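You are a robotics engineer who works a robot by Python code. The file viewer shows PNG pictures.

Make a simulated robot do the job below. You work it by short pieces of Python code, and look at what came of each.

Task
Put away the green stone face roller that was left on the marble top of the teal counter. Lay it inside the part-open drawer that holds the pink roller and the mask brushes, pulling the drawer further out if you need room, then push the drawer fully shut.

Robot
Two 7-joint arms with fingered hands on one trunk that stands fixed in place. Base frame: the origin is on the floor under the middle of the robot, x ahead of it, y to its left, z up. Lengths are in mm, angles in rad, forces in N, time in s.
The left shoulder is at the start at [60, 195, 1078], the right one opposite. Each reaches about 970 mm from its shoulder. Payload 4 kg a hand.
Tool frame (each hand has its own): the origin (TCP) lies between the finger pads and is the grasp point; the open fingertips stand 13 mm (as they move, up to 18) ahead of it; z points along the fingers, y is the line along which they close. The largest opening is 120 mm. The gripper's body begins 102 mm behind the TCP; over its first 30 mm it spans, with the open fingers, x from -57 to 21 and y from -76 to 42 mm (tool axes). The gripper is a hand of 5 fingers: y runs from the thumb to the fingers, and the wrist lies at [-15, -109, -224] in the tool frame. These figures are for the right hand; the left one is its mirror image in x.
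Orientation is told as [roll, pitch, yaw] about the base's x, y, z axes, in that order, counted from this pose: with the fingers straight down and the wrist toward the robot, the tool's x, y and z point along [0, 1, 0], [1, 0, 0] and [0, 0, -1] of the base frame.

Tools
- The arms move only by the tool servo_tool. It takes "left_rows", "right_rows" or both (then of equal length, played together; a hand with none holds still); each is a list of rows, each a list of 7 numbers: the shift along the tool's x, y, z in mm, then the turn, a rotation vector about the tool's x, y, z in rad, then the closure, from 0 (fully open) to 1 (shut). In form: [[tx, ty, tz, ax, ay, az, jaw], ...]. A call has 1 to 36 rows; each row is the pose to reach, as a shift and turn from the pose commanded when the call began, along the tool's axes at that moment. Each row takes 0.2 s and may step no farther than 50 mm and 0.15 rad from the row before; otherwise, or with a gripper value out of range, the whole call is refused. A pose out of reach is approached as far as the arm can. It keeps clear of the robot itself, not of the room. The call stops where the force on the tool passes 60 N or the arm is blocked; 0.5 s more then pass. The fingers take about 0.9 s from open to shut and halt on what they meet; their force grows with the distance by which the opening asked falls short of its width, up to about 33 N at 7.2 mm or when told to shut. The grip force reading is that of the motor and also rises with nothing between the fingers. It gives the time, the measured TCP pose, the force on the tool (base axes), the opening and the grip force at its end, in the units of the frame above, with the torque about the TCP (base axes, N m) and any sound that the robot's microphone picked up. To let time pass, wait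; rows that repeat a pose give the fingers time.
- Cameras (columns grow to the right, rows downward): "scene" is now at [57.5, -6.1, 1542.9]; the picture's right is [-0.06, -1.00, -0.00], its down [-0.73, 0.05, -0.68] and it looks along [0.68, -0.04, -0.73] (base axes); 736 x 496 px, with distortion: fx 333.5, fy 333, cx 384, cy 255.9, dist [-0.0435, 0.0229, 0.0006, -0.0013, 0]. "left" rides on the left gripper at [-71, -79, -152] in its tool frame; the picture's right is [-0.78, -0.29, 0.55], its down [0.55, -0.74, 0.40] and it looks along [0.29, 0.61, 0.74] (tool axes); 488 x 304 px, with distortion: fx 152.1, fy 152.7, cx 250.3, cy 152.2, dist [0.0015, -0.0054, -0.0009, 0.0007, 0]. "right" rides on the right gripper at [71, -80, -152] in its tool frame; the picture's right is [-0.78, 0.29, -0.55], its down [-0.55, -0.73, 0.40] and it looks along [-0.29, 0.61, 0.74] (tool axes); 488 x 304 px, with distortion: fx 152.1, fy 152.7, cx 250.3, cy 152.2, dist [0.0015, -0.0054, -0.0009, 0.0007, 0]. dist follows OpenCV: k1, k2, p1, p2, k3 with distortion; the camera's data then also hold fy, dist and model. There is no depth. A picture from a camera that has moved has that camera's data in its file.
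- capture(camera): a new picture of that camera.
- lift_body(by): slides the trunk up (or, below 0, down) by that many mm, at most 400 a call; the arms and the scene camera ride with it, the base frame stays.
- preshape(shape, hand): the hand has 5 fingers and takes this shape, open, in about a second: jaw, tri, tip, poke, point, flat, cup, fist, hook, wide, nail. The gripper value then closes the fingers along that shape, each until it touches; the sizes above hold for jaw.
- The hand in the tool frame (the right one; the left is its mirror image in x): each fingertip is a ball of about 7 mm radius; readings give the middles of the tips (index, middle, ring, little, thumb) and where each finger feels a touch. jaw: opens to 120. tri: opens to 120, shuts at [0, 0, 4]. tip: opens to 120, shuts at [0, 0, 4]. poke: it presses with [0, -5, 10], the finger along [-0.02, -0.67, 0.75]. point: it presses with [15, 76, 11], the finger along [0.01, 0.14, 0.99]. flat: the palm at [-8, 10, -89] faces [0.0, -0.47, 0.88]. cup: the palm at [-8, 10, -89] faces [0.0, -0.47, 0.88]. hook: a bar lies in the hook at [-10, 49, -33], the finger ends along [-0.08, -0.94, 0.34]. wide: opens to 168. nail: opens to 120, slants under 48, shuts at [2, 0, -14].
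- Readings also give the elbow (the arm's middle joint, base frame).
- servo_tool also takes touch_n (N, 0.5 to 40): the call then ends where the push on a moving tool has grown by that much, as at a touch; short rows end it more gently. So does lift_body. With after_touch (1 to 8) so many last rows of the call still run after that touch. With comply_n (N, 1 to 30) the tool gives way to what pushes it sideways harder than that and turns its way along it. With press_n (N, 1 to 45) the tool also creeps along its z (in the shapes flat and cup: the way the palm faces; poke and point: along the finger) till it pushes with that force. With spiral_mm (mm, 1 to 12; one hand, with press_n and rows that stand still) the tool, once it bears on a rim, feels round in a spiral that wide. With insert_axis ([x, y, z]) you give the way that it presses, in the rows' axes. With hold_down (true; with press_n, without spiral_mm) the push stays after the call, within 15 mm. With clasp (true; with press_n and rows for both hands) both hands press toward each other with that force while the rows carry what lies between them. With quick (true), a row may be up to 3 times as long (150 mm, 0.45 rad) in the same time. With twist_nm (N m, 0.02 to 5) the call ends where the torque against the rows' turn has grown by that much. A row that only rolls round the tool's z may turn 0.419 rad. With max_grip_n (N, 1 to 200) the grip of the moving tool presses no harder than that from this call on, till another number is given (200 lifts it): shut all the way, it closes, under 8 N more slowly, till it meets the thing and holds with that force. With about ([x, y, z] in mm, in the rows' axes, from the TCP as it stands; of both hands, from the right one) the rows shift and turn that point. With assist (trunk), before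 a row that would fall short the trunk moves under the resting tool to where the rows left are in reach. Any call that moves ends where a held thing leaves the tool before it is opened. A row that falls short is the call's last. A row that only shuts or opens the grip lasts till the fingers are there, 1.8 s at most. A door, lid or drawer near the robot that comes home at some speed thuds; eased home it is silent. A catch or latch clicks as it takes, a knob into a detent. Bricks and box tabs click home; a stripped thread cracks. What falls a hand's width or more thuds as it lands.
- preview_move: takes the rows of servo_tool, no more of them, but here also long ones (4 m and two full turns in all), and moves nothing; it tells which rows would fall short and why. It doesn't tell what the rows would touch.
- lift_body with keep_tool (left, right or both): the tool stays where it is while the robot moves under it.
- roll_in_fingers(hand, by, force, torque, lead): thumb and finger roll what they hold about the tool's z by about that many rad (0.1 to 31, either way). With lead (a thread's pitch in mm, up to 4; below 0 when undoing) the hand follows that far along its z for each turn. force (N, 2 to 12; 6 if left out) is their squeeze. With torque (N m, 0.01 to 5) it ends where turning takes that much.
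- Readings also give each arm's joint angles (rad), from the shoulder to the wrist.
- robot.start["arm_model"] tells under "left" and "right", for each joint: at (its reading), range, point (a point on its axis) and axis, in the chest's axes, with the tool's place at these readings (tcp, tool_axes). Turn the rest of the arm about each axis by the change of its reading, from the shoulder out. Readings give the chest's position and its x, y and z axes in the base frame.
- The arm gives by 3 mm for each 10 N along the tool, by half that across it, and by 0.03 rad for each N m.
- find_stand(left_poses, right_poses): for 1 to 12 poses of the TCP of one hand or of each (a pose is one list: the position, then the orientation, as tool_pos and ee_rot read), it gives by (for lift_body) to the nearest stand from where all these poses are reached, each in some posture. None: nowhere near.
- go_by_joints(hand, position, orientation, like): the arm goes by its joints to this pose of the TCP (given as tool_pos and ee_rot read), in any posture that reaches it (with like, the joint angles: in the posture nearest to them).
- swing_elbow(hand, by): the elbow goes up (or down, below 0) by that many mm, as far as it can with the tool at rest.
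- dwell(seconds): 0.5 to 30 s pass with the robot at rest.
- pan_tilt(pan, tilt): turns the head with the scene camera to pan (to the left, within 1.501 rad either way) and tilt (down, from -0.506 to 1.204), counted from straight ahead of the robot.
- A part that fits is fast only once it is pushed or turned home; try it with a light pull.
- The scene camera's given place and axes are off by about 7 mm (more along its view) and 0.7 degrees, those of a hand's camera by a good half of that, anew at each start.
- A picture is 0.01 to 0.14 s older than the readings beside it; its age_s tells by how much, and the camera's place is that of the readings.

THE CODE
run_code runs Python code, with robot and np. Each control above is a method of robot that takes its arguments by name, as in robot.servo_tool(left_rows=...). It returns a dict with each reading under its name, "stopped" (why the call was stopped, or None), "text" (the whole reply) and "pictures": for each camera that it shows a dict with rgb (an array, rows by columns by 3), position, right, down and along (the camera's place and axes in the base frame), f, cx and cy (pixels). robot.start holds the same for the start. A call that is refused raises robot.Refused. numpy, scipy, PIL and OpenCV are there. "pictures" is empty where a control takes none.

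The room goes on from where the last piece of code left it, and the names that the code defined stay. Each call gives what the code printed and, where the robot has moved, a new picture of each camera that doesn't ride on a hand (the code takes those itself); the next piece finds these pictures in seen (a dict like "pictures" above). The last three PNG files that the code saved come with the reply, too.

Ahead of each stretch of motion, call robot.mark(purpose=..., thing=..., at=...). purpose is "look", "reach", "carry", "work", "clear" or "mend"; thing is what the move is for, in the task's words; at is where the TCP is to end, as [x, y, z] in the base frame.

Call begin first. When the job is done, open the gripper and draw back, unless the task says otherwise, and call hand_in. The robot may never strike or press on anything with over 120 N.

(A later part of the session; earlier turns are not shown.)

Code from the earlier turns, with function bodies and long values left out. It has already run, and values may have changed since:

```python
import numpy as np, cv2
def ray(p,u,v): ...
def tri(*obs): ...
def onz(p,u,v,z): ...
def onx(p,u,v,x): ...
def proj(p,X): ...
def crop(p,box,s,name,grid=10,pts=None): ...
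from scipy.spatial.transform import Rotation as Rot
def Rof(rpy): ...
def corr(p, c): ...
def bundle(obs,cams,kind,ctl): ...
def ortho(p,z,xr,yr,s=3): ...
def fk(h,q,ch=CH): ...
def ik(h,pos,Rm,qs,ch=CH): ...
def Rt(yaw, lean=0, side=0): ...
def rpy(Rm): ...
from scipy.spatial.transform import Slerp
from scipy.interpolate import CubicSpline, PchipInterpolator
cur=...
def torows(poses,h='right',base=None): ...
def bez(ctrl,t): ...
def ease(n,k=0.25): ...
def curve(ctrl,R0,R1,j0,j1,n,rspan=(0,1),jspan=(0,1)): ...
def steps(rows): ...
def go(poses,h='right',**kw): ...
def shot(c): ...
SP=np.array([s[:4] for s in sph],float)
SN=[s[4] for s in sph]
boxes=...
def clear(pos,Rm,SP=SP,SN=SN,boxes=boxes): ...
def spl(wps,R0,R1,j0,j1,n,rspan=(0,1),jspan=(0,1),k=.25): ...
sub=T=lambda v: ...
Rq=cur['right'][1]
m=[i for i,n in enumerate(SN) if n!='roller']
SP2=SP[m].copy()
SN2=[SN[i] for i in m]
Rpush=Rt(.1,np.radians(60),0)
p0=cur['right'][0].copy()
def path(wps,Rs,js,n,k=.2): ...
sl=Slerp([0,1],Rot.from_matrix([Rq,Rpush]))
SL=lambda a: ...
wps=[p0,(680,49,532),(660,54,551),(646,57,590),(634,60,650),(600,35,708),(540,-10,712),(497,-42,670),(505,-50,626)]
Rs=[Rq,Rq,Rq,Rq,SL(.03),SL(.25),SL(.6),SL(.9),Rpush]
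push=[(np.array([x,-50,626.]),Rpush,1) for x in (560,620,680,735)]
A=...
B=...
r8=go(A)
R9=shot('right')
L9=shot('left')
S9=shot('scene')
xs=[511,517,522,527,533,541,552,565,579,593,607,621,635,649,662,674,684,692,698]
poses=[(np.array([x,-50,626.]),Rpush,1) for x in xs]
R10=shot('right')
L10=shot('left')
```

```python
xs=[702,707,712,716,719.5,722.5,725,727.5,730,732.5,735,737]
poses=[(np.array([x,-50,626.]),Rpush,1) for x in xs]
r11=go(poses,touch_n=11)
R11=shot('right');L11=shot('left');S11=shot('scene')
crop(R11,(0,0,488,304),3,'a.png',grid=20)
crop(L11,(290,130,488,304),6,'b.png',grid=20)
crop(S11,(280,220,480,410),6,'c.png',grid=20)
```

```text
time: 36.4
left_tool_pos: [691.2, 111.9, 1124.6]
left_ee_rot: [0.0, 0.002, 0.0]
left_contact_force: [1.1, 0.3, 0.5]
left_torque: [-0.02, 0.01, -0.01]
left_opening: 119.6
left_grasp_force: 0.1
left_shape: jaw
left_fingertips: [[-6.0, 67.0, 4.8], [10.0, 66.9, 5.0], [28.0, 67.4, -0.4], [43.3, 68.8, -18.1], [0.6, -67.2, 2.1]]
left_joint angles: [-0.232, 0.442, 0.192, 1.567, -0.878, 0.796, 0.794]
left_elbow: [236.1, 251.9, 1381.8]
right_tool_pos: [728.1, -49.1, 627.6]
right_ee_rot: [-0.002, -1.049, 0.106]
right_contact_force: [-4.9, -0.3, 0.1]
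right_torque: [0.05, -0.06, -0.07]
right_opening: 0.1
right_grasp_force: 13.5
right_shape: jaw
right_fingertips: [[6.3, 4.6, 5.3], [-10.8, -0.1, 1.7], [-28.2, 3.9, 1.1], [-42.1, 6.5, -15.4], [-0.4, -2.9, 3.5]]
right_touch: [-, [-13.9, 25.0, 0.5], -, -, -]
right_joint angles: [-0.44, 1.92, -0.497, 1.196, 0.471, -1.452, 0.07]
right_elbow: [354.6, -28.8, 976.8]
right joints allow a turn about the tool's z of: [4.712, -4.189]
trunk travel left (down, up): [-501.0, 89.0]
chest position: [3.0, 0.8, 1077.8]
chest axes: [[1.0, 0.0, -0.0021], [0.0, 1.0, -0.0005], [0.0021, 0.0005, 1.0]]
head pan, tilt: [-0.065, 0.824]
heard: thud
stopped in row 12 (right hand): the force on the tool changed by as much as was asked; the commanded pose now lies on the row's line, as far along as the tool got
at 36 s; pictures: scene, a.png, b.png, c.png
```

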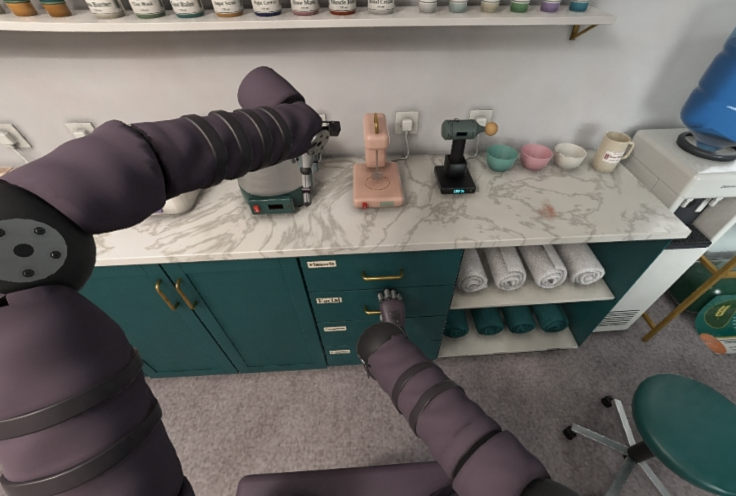

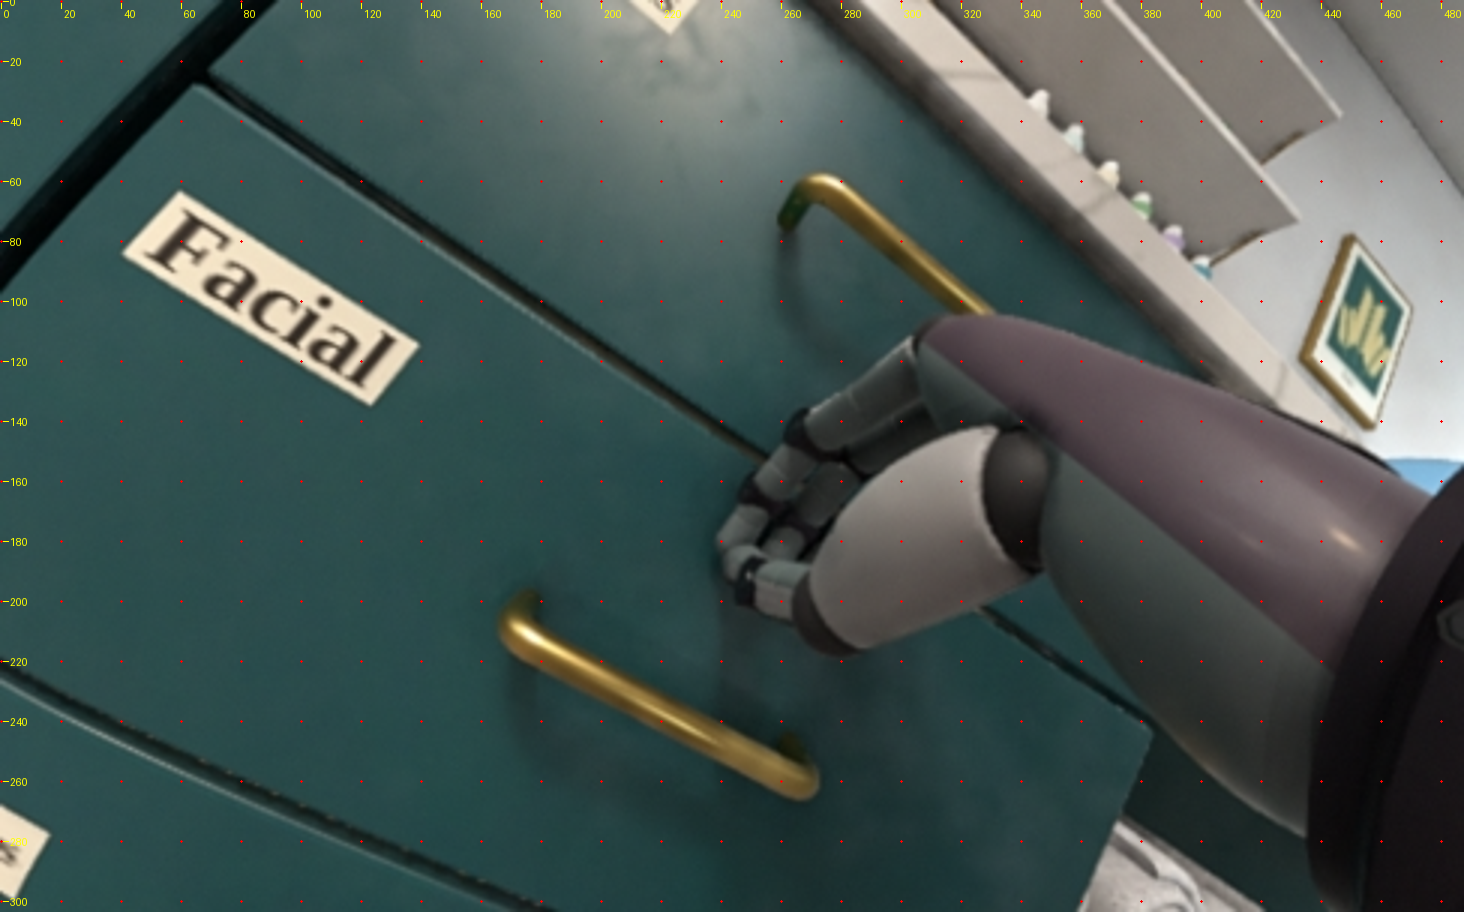

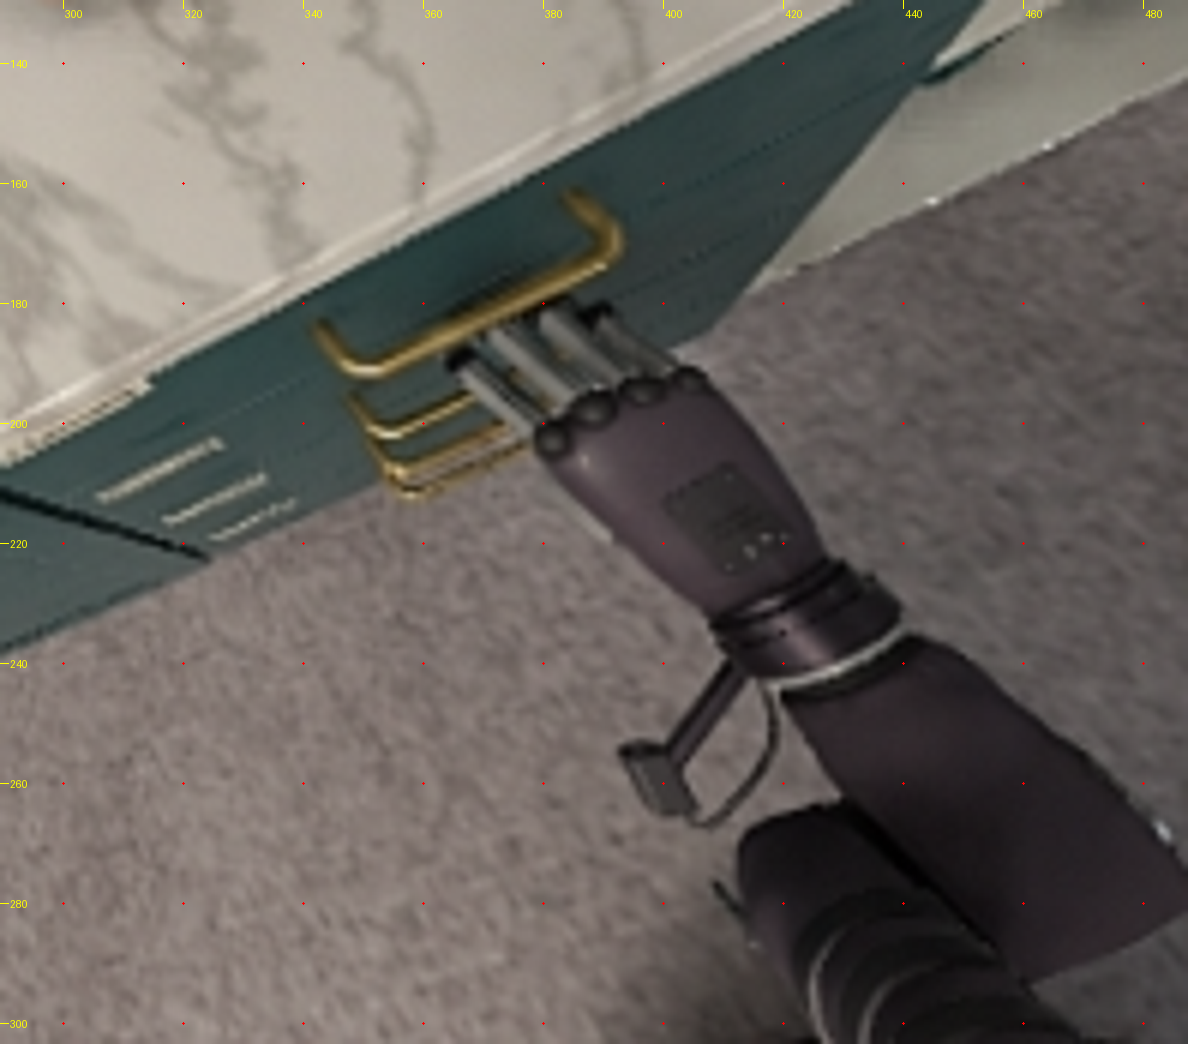

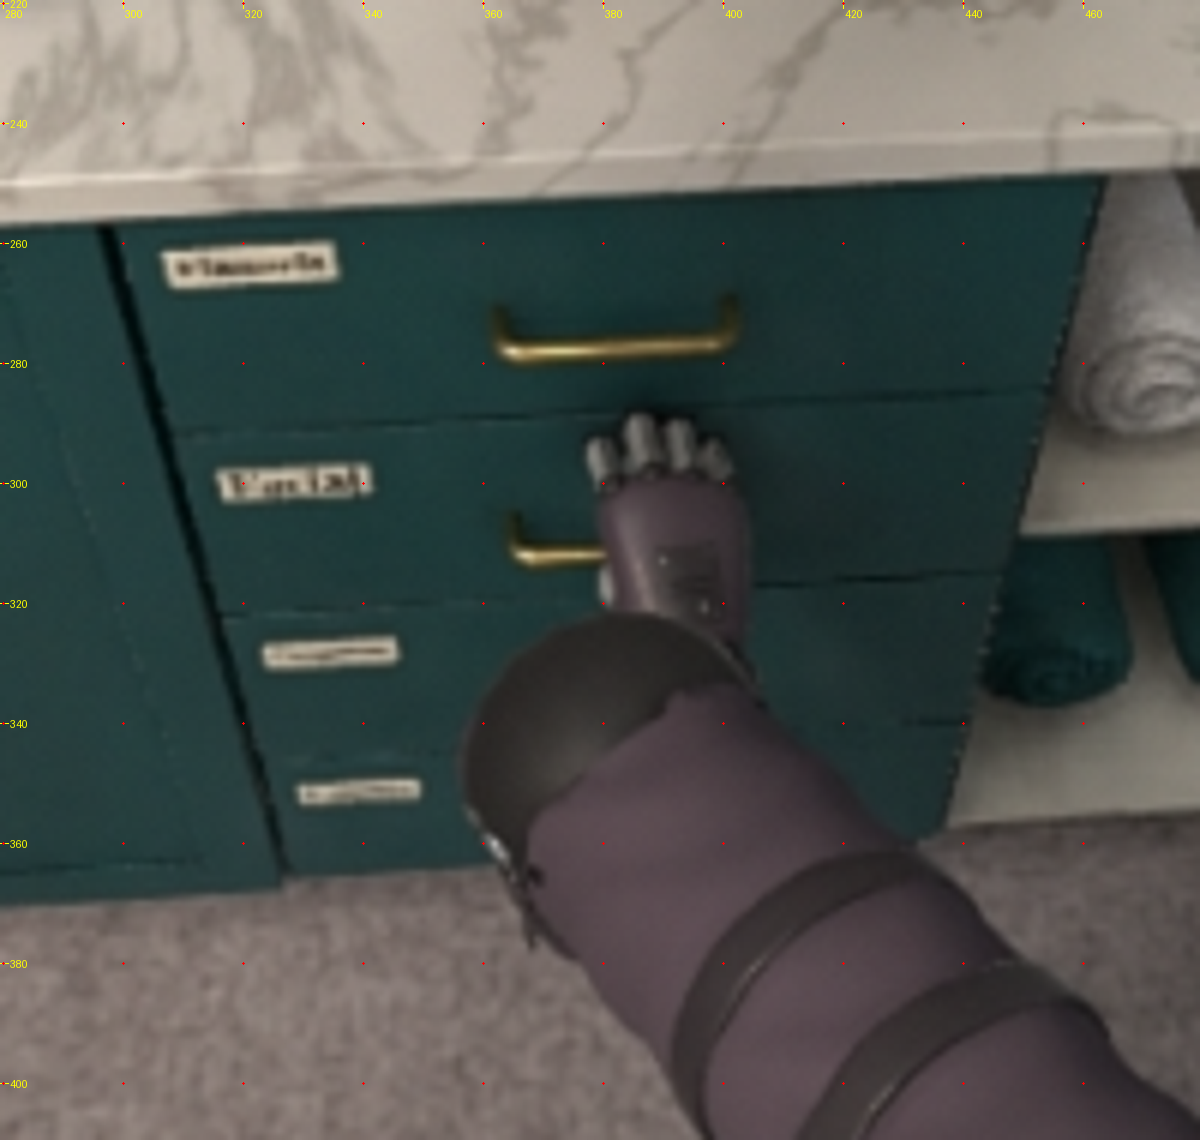

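```python
p0=cur['right'][0].copy();R0_=cur['right'][1]
Rend=Rt(.1,np.radians(48),0)
poses=path([p0,(680,-50,632),(630,-58,655),(585,-75,700)],[R0_,R0_,Rt(.1,np.radians(55),0),Rend],[1,.9,.4,0],9)
print(steps(torows(poses)))
robot.mark(purpose='clear',thing='drawer',at=[585,-75,700])
r12=go(poses)
R12=shot('right');L12=shot('left');S12=shot('scene')
crop(R12,(0,0,488,304),3,'a.png',grid=0)
crop(L12,(290,130,488,304),6,'b.png',grid=20)
crop(S12,(280,220,480,410),6,'c.png',grid=20)
```

```text
(np.float64(23.7), np.float64(0.043))
time: 38.9
left_tool_pos: [690.9, 111.9, 1124.5]
left_ee_rot: [0.0, 0.002, 0.0]
left_contact_force: [0.0, -0.6, 0.3]
left_torque: [-0.04, 0.0, 0.03]
left_opening: 119.6
left_grasp_force: 0.0
left_shape: jaw
left_fingertips: [[-6.0, 67.0, 4.8], [10.0, 66.9, 5.0], [28.0, 67.4, -0.4], [43.3, 68.8, -18.1], [0.6, -67.2, 2.1]]
left_joint angles: [-0.23, 0.442, 0.194, 1.569, -0.878, 0.796, 0.796]
left_elbow: [236.1, 251.9, 1381.8]
right_tool_pos: [586.8, -74.0, 700.8]
right_ee_rot: [0.009, -0.834, 0.094]
right_contact_force: [0.5, 0.0, 0.4]
right_torque: [-0.04, 0.01, -0.02]
right_opening: 113.2
right_grasp_force: 0.1
right_shape: jaw
right_fingertips: [[5.5, 66.6, 4.9], [-10.9, 66.7, 4.6], [-28.3, 66.9, 0.4], [-42.9, 68.7, -17.9], [0.3, -66.8, 1.2]]
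right_joint angles: [-0.684, 1.614, -0.438, 1.977, 0.511, -1.599, 0.258]
right_elbow: [343.2, 18.5, 1103.7]
right joints allow a turn about the tool's z of: [6.283, -2.967]
trunk travel left (down, up): [-501.0, 89.0]
chest position: [2.9, 0.8, 1077.6]
chest axes: [[1.0, 0.0, -0.0022], [0.0, 1.0, -0.0006], [0.0022, 0.0006, 1.0]]
head pan, tilt: [-0.065, 0.824]
at 39 s; pictures: scene, a.png, b.png, c.png
```

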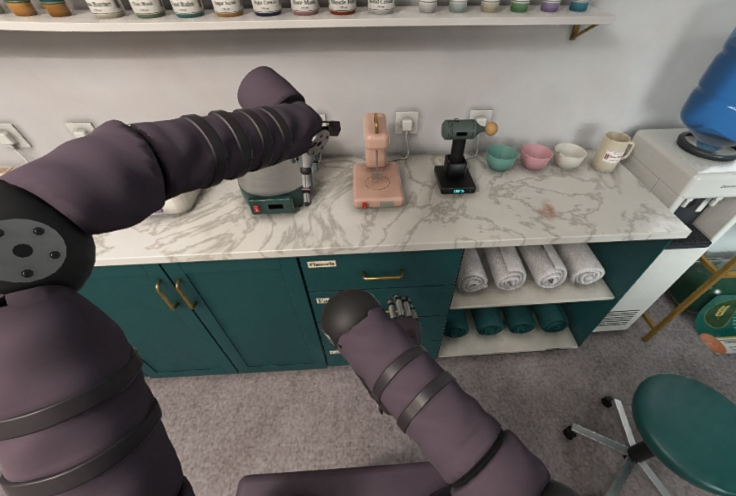

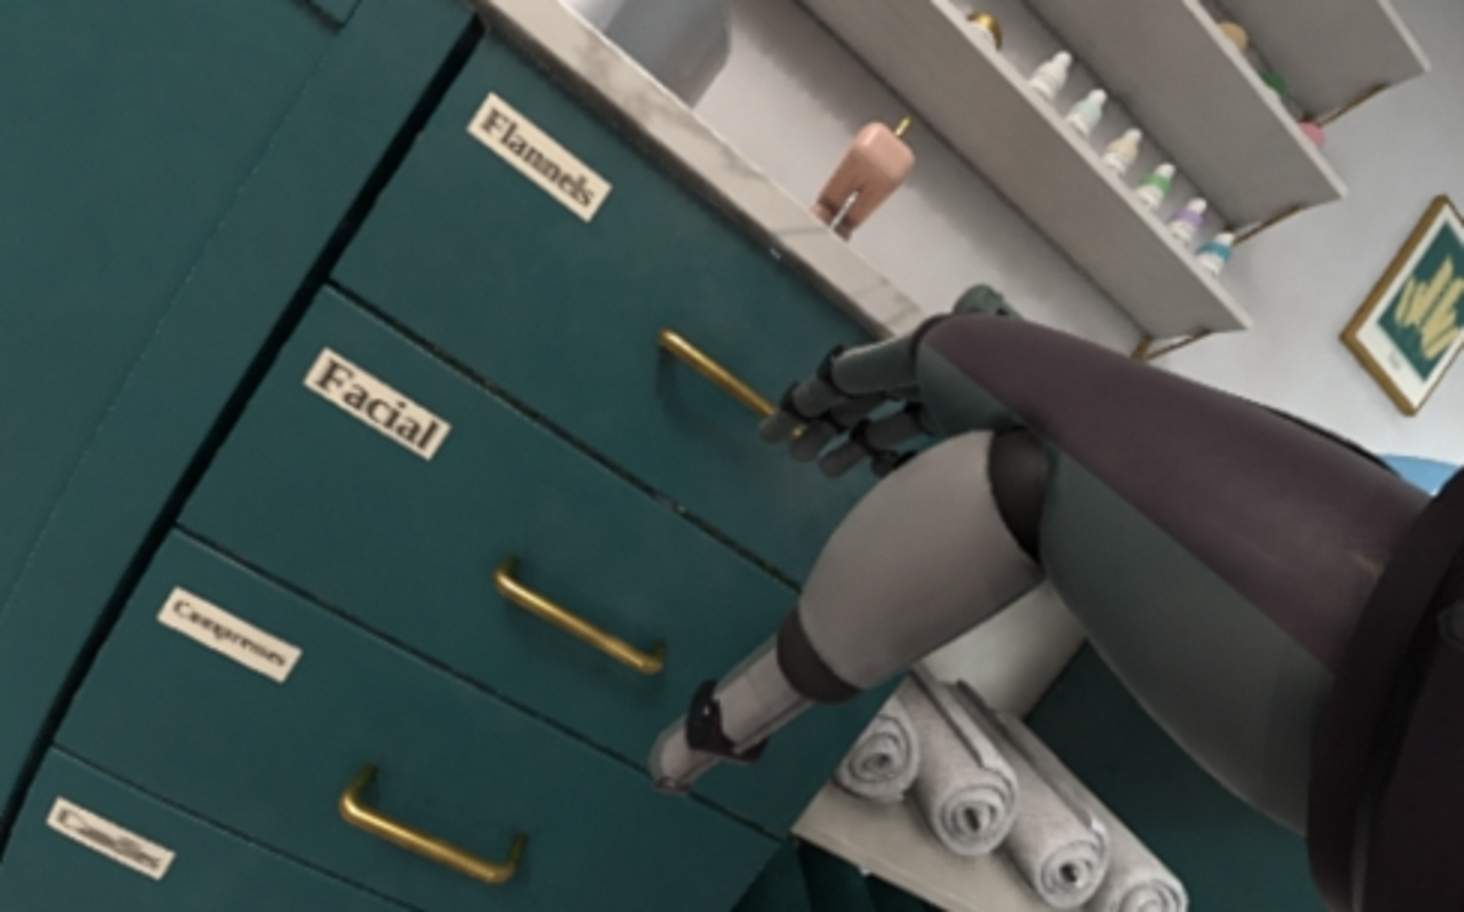

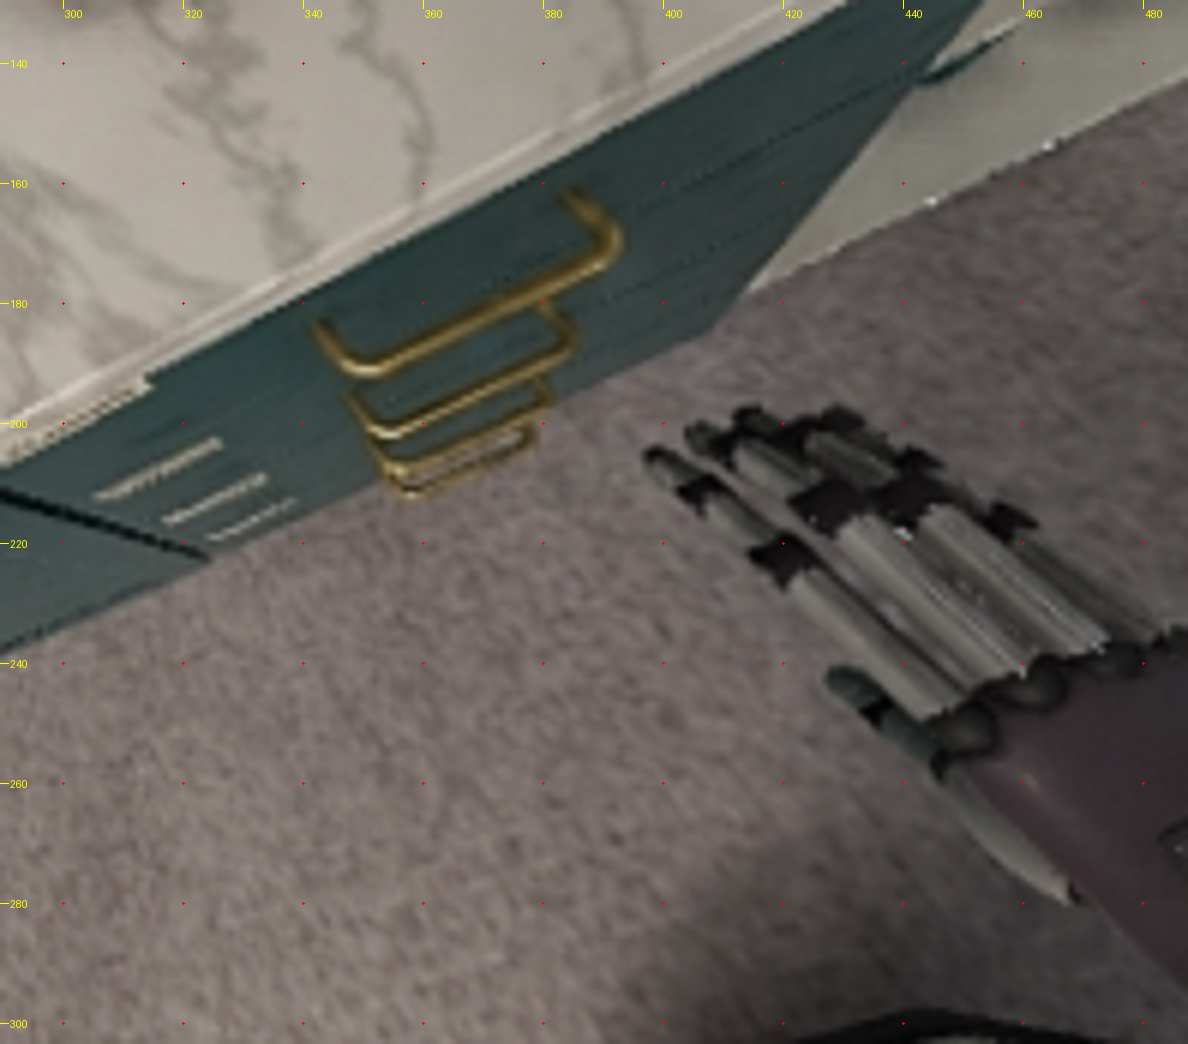

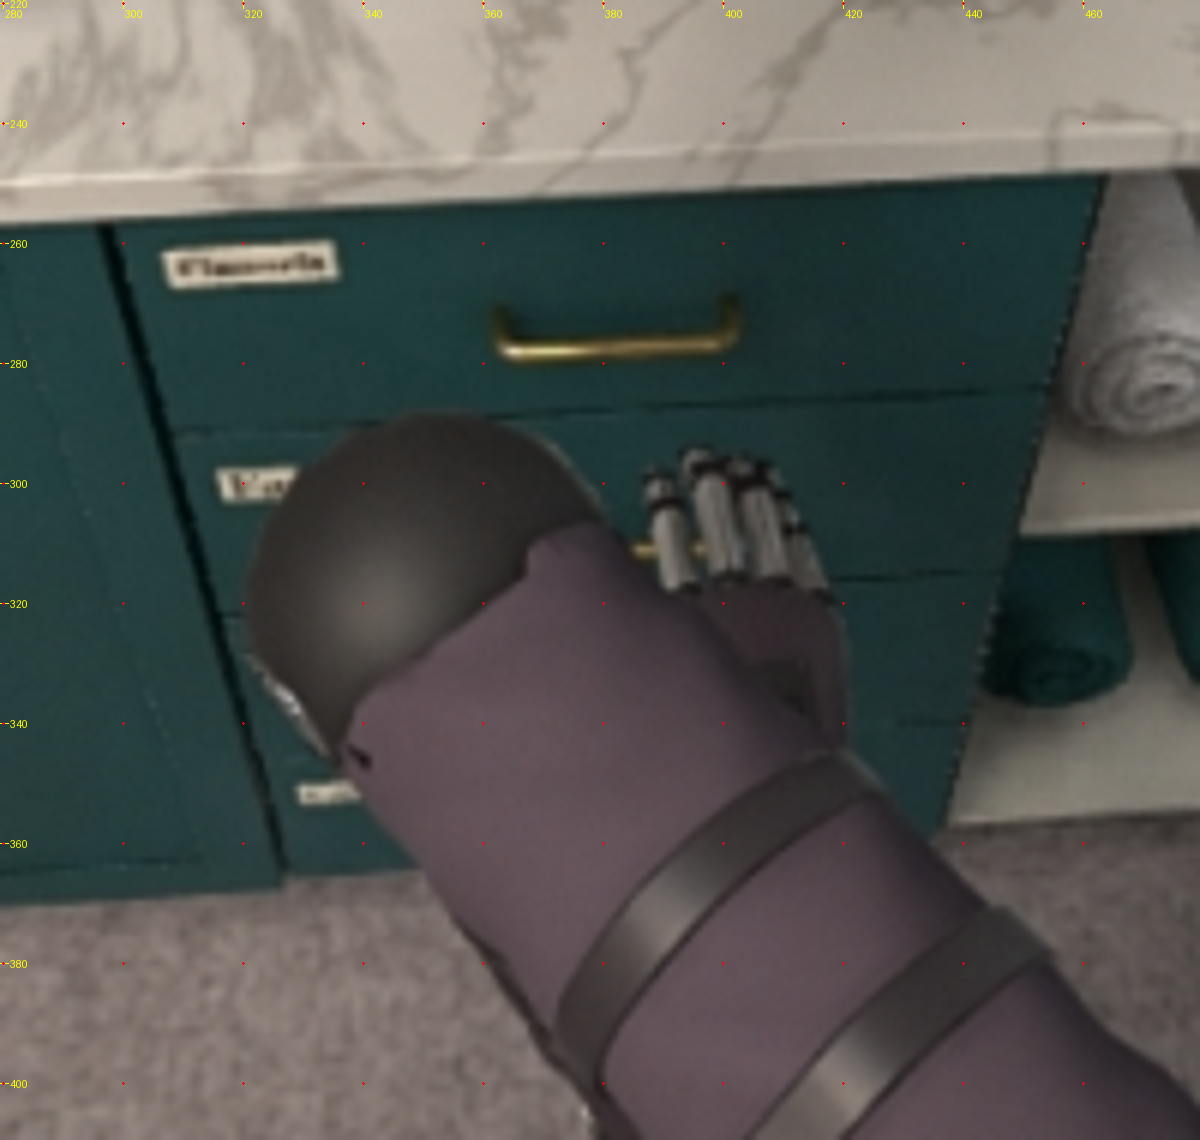

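Request:
hand_in()

```text
Handed in.
```

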